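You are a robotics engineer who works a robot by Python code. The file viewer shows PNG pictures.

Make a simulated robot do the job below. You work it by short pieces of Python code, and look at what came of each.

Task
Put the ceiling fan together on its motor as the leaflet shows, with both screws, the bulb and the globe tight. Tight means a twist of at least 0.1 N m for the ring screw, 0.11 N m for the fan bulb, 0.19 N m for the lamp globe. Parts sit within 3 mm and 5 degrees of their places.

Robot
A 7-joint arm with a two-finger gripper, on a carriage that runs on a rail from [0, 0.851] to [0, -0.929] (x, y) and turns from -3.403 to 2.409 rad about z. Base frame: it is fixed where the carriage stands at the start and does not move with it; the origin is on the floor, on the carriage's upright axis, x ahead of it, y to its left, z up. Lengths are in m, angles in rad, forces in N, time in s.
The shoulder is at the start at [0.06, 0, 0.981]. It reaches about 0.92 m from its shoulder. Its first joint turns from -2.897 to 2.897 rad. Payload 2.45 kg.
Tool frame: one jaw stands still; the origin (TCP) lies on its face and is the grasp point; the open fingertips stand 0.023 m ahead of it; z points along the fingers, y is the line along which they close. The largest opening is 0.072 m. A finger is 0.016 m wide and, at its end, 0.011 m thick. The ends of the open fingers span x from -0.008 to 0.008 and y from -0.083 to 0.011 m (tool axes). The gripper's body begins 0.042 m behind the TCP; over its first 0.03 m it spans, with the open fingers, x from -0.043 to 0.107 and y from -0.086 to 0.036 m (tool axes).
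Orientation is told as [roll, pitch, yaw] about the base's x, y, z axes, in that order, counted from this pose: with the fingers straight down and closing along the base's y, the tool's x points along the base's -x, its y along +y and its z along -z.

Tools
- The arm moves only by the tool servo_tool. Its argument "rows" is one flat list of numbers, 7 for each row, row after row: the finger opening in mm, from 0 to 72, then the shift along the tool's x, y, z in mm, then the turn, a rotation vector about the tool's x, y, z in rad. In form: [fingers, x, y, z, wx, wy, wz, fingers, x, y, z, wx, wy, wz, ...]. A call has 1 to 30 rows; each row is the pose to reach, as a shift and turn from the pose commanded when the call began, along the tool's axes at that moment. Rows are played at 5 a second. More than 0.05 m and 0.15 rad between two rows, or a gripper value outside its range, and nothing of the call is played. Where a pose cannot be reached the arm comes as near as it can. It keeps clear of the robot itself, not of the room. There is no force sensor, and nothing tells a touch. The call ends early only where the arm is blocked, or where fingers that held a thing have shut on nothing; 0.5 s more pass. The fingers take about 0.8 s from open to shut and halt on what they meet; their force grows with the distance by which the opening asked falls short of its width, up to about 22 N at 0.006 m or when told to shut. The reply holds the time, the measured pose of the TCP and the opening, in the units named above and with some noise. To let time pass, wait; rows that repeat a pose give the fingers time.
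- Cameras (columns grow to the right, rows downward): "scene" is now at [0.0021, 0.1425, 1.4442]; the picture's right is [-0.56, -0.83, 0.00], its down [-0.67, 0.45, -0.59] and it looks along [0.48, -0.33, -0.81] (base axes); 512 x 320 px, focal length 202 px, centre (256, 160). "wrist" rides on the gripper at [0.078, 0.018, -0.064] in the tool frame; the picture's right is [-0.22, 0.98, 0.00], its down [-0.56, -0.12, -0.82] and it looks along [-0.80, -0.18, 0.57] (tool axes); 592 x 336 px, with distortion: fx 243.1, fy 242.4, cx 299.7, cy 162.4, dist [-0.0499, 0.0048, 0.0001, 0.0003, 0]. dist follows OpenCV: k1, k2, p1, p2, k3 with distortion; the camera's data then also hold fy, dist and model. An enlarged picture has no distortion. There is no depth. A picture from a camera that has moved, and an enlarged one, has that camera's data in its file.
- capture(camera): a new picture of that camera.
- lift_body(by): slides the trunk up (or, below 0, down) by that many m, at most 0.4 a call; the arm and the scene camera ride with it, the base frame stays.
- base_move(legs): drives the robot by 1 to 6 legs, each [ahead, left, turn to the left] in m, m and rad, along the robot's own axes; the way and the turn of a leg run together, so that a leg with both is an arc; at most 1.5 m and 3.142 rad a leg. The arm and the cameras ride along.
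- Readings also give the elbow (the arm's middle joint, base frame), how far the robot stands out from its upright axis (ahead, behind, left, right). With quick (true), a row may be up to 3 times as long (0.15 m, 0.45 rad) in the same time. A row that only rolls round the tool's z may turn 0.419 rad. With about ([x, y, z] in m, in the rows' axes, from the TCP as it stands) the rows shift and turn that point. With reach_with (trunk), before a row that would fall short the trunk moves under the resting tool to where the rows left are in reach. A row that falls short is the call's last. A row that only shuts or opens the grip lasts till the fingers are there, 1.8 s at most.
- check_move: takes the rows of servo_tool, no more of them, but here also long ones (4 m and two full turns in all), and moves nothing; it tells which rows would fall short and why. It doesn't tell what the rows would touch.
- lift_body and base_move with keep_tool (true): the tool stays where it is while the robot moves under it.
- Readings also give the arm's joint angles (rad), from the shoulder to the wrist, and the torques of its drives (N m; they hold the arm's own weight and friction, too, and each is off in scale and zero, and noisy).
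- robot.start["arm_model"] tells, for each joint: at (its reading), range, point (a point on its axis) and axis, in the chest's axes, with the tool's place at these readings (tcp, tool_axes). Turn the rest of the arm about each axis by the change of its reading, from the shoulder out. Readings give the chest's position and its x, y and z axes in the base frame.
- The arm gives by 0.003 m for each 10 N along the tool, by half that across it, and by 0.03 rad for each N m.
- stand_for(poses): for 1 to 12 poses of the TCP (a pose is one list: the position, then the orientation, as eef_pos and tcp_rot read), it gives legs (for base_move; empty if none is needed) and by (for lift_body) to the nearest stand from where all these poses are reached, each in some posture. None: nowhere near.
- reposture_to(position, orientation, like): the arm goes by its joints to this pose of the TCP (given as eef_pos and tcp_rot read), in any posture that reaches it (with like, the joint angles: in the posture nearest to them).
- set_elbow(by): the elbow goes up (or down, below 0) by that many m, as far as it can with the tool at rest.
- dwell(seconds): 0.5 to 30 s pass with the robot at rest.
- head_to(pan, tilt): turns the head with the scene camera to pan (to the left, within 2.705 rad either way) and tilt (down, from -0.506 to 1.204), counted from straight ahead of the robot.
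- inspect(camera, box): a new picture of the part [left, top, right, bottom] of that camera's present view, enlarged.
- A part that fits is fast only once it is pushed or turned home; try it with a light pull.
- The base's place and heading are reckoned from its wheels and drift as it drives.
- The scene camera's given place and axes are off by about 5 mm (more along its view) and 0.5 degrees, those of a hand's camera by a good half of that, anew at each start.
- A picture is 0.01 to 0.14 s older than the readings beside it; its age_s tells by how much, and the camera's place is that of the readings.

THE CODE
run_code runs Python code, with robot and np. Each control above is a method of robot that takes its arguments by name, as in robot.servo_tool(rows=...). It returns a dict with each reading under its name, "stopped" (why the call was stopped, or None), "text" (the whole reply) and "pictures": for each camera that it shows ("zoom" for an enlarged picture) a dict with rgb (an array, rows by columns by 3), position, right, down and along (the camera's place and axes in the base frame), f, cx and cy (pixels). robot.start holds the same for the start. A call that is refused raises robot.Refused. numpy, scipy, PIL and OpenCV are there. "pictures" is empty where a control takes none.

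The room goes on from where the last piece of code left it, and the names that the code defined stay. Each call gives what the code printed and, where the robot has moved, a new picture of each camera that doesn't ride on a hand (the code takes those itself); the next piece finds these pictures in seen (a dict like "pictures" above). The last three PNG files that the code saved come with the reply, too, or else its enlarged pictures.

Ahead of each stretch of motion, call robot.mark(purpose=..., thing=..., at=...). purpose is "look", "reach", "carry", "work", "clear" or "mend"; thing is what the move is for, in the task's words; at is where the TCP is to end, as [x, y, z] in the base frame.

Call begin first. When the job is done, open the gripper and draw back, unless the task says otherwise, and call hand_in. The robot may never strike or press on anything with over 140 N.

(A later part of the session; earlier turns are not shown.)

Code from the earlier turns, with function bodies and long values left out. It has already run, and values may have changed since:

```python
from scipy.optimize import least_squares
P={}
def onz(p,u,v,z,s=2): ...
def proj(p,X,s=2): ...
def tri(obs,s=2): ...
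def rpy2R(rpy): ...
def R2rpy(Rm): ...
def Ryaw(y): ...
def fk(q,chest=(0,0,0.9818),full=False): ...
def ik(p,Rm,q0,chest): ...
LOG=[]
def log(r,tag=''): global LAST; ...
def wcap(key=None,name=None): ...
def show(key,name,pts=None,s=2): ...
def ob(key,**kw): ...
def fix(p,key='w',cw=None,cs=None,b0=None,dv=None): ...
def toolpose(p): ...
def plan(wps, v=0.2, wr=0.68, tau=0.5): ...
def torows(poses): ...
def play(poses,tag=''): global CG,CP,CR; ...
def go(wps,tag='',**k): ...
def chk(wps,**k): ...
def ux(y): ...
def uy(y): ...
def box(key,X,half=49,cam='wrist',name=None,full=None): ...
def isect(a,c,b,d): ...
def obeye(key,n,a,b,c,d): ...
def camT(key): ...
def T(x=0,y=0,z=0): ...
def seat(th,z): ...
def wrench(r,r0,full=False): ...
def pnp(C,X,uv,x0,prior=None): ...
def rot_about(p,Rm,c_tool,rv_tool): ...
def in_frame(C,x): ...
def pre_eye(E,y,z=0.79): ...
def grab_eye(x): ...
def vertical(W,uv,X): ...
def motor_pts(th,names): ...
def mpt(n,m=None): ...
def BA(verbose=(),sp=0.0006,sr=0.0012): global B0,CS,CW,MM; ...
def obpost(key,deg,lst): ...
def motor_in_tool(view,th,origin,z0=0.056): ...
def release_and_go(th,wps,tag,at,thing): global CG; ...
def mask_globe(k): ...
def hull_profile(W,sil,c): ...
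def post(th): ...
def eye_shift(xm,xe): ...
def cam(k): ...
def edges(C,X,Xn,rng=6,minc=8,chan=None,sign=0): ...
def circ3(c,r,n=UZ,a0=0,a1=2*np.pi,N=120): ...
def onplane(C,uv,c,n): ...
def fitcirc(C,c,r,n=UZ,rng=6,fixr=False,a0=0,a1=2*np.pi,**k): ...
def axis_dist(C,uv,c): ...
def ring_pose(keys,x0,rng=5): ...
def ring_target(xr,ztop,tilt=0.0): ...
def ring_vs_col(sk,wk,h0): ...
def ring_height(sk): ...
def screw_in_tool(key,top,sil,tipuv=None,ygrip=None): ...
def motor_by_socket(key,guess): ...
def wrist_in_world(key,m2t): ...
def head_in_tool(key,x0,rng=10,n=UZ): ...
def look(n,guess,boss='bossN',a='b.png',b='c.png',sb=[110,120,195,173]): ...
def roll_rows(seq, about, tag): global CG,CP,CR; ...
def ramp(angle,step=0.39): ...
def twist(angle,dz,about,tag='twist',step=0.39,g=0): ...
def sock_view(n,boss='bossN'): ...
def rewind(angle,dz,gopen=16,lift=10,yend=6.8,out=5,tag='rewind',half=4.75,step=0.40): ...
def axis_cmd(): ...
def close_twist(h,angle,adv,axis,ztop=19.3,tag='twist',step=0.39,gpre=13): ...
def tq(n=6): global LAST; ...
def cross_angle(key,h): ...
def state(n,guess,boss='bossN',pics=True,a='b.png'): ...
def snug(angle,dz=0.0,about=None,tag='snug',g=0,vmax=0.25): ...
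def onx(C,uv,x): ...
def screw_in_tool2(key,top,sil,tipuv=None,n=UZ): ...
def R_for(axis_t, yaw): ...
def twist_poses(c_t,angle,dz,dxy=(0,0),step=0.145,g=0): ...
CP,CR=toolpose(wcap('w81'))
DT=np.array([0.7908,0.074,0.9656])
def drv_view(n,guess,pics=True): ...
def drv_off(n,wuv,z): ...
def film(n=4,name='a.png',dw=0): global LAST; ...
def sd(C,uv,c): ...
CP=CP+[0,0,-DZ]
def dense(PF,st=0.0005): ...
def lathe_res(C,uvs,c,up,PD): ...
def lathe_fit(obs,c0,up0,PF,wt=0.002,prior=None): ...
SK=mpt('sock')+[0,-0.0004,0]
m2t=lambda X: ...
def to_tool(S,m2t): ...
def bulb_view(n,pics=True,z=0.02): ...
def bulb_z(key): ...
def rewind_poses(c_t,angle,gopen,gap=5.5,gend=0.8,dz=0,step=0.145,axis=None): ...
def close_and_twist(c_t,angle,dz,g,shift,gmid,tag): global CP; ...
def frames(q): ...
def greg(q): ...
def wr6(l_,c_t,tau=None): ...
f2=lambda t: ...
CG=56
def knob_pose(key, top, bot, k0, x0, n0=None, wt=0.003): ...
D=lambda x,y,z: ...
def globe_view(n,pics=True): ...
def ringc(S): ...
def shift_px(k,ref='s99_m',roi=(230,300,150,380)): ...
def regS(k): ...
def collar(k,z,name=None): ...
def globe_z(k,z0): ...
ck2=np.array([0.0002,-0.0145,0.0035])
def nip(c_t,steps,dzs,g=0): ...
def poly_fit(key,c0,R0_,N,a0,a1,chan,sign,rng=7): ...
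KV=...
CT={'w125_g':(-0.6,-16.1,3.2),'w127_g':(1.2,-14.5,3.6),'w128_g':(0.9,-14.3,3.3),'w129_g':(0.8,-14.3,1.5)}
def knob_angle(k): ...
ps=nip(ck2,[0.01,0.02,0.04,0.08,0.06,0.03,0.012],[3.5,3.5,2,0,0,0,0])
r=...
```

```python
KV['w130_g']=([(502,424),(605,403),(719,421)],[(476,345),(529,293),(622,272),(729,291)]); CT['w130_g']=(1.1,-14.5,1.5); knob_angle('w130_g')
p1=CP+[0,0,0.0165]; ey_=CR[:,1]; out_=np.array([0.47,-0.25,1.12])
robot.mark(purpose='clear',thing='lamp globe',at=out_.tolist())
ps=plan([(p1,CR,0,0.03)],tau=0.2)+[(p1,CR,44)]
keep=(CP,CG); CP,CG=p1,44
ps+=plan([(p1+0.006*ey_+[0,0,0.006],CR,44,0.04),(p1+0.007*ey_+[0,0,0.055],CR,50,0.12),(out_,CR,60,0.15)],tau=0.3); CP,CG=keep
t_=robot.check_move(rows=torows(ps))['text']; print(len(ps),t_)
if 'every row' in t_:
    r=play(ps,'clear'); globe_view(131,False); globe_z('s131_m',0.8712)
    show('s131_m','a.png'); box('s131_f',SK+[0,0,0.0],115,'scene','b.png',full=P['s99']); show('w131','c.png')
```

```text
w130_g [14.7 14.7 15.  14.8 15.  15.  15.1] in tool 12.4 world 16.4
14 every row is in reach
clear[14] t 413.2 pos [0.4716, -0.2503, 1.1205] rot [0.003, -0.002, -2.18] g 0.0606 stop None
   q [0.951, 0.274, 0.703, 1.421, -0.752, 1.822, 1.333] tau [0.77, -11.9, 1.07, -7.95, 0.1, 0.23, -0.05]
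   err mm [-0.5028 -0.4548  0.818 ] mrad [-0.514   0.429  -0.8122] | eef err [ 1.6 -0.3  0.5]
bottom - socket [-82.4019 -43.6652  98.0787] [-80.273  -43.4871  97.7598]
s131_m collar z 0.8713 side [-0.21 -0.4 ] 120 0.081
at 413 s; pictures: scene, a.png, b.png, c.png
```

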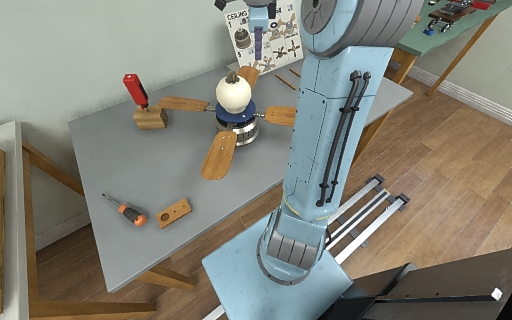

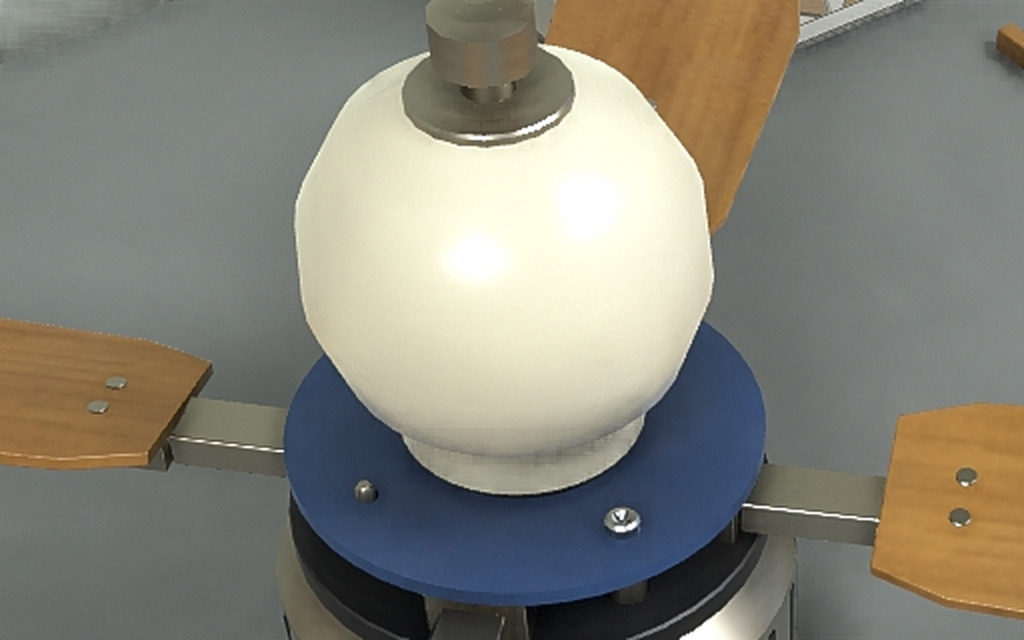

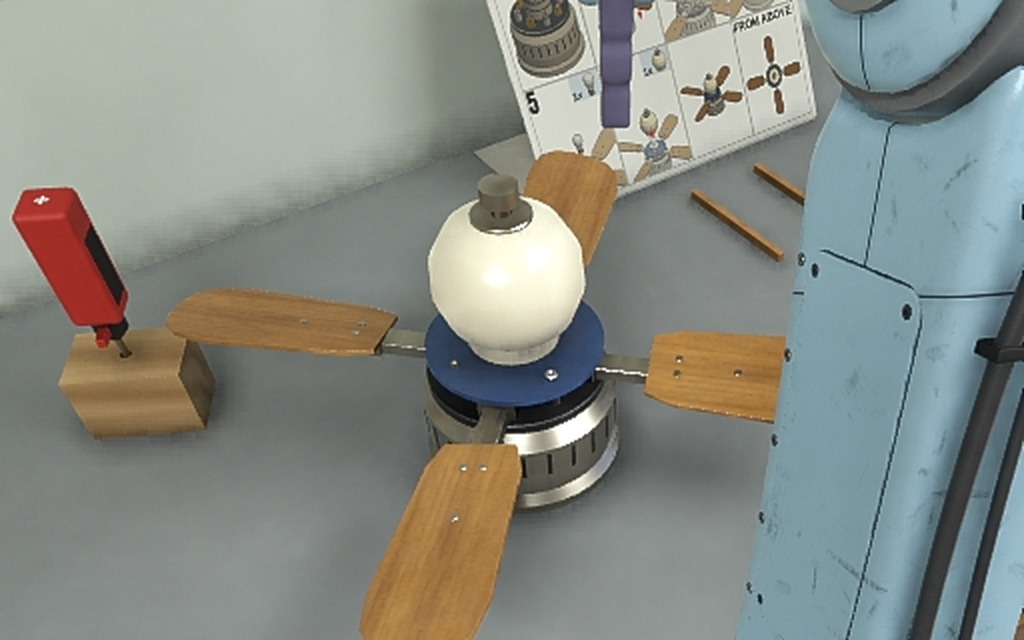

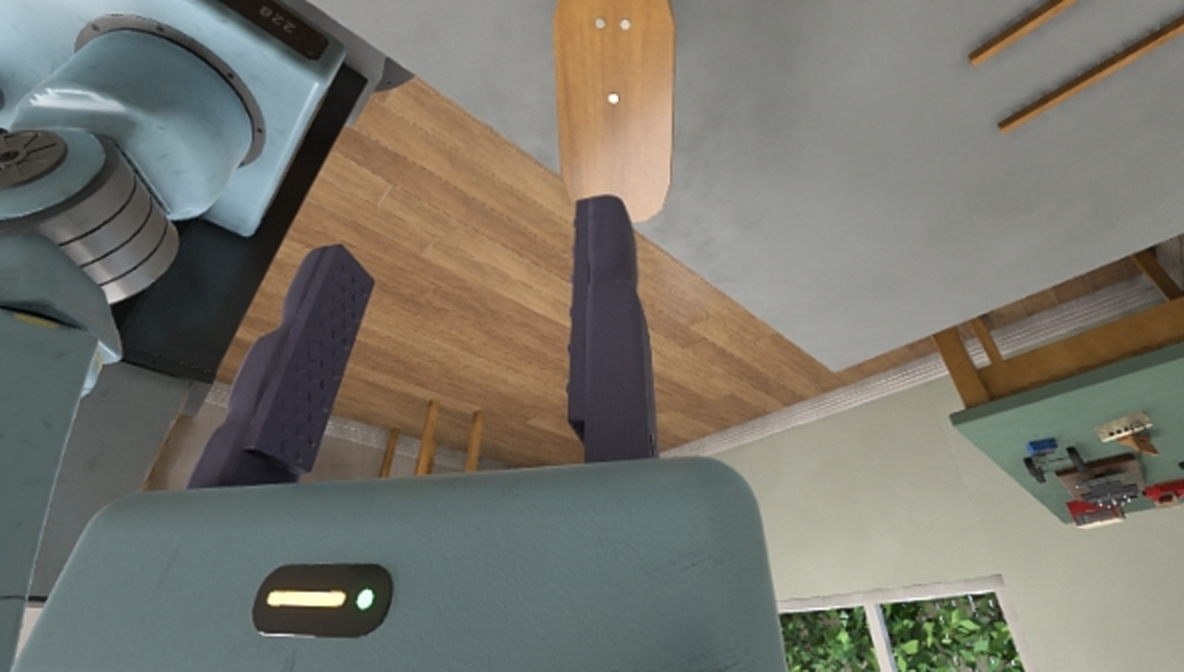

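```python
def cyl(X): d=X-SK; return 'r %.1f az %.1f z %.4f'%(1000*np.linalg.norm(d[:2]),np.degrees(np.arctan2(d[1],d[0])),X[2])
Xo,e=tri([(cam('s91_m'),1009,433),(cam('w131'),613,98),(cam('w99'),968,183),(cam('s131_f'),738,373)]); Xi,e2=tri([(cam('s91_m'),878,415.5),(cam('w131'),612.5,23.5),(cam('w99'),871,159),(cam('s131_m'),963,497)])
print('B',cyl(Xi),'|',cyl(Xo),e,e2); ri,ro=[np.linalg.norm((X-SK)[:2]) for X in (Xi,Xo)]
az0=np.arctan2(*(Xo-SK)[1::-1])
for nm,k,az,ui,uo in (('A','s91_m',az0+np.pi,(172,320.5),(50,303)),('C','s131_f',az0-np.pi/2,(473,468),(455,519)),('D','s88_m',az0+np.pi/2,(588,117.5),(611,37))):
    print(nm,cyl(vertical(cam(k),ui,SK+ri*ux(az))),'|',cyl(vertical(cam(k),uo,SK+ro*ux(az))))
S=cam('s131_m'); c=fitcirc(S,np.r_[SK[:2],0.8647],0.0765,rng=5,a0=np.pi-1.9,a1=np.pi+0.7,minc=4); print(c[:4])
S=cam('s114_m'); print([cyl(vertical(S,uv,mpt(b_))) for uv,b_ in (((432,324),'bossF'),((623,519),'bossN'))])
box('s131_d',DT-[0,0,0.09],50,'scene','a.png',full=P['s99']); box('s131_h',np.array([0.37,0.2,0.75]),70,'scene','b.png',full=P['s99'])
```

```text
B r 140.3 az -135.2 z 0.8562 | r 190.3 az -135.3 z 0.8560 [np.float64(0.66), np.float64(1.8), np.float64(1.41), np.float64(0.35)] [np.float64(0.53), np.float64(1.51), np.float64(1.2), np.float64(0.25)]
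A r 138.9 az 44.4 z 0.8578 | r 188.8 az 44.5 z 0.8585
C r 140.2 az 134.8 z 0.8563 | r 190.4 az 134.6 z 0.8555
D r 140.0 az -44.8 z 0.8564 | r 190.0 az -44.9 z 0.8567
(array([ 0.535 , -0.1964,  0.8647]), np.float64(0.07513453361994678), 117, 0.10310857598430645)
['r 56.6 az -0.2 z 0.8689', 'r 57.0 az 179.7 z 0.8684']
at 413 s; pictures: a.png, b.png
```

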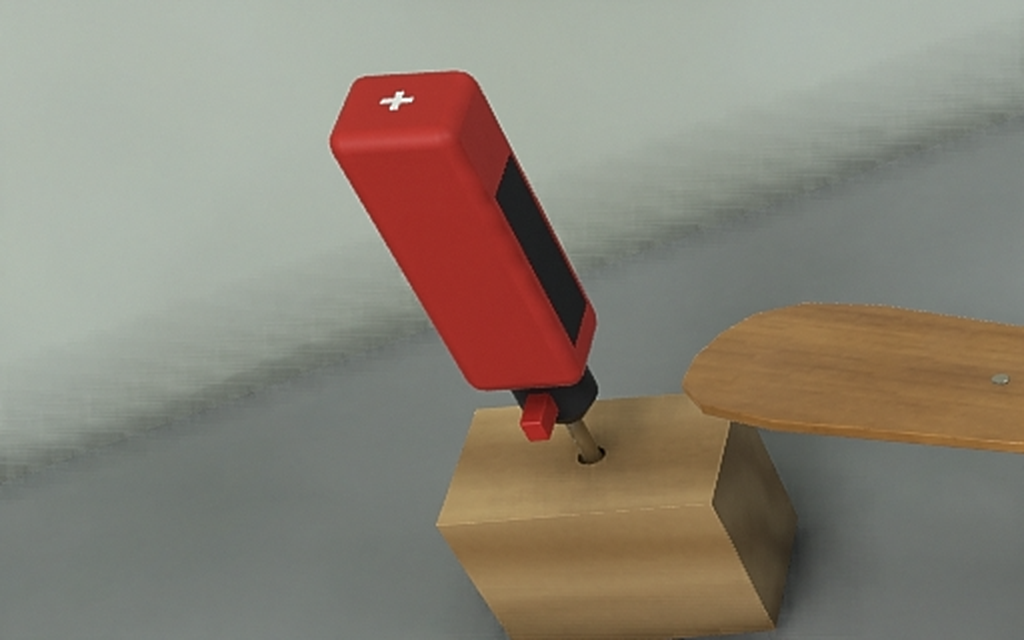

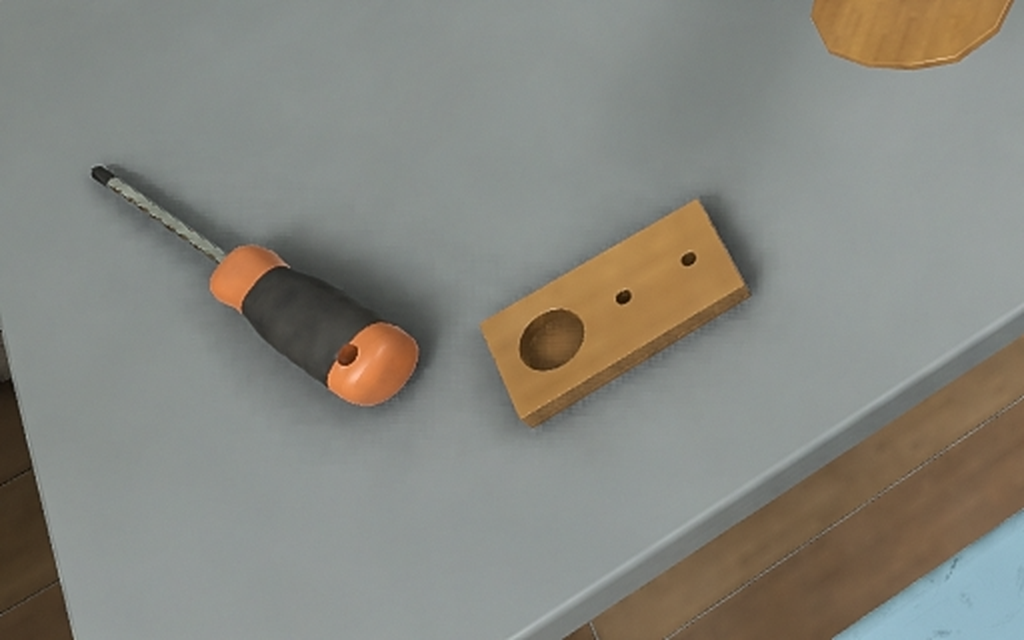

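Request:
hand_in()

```text
Handed in.
```

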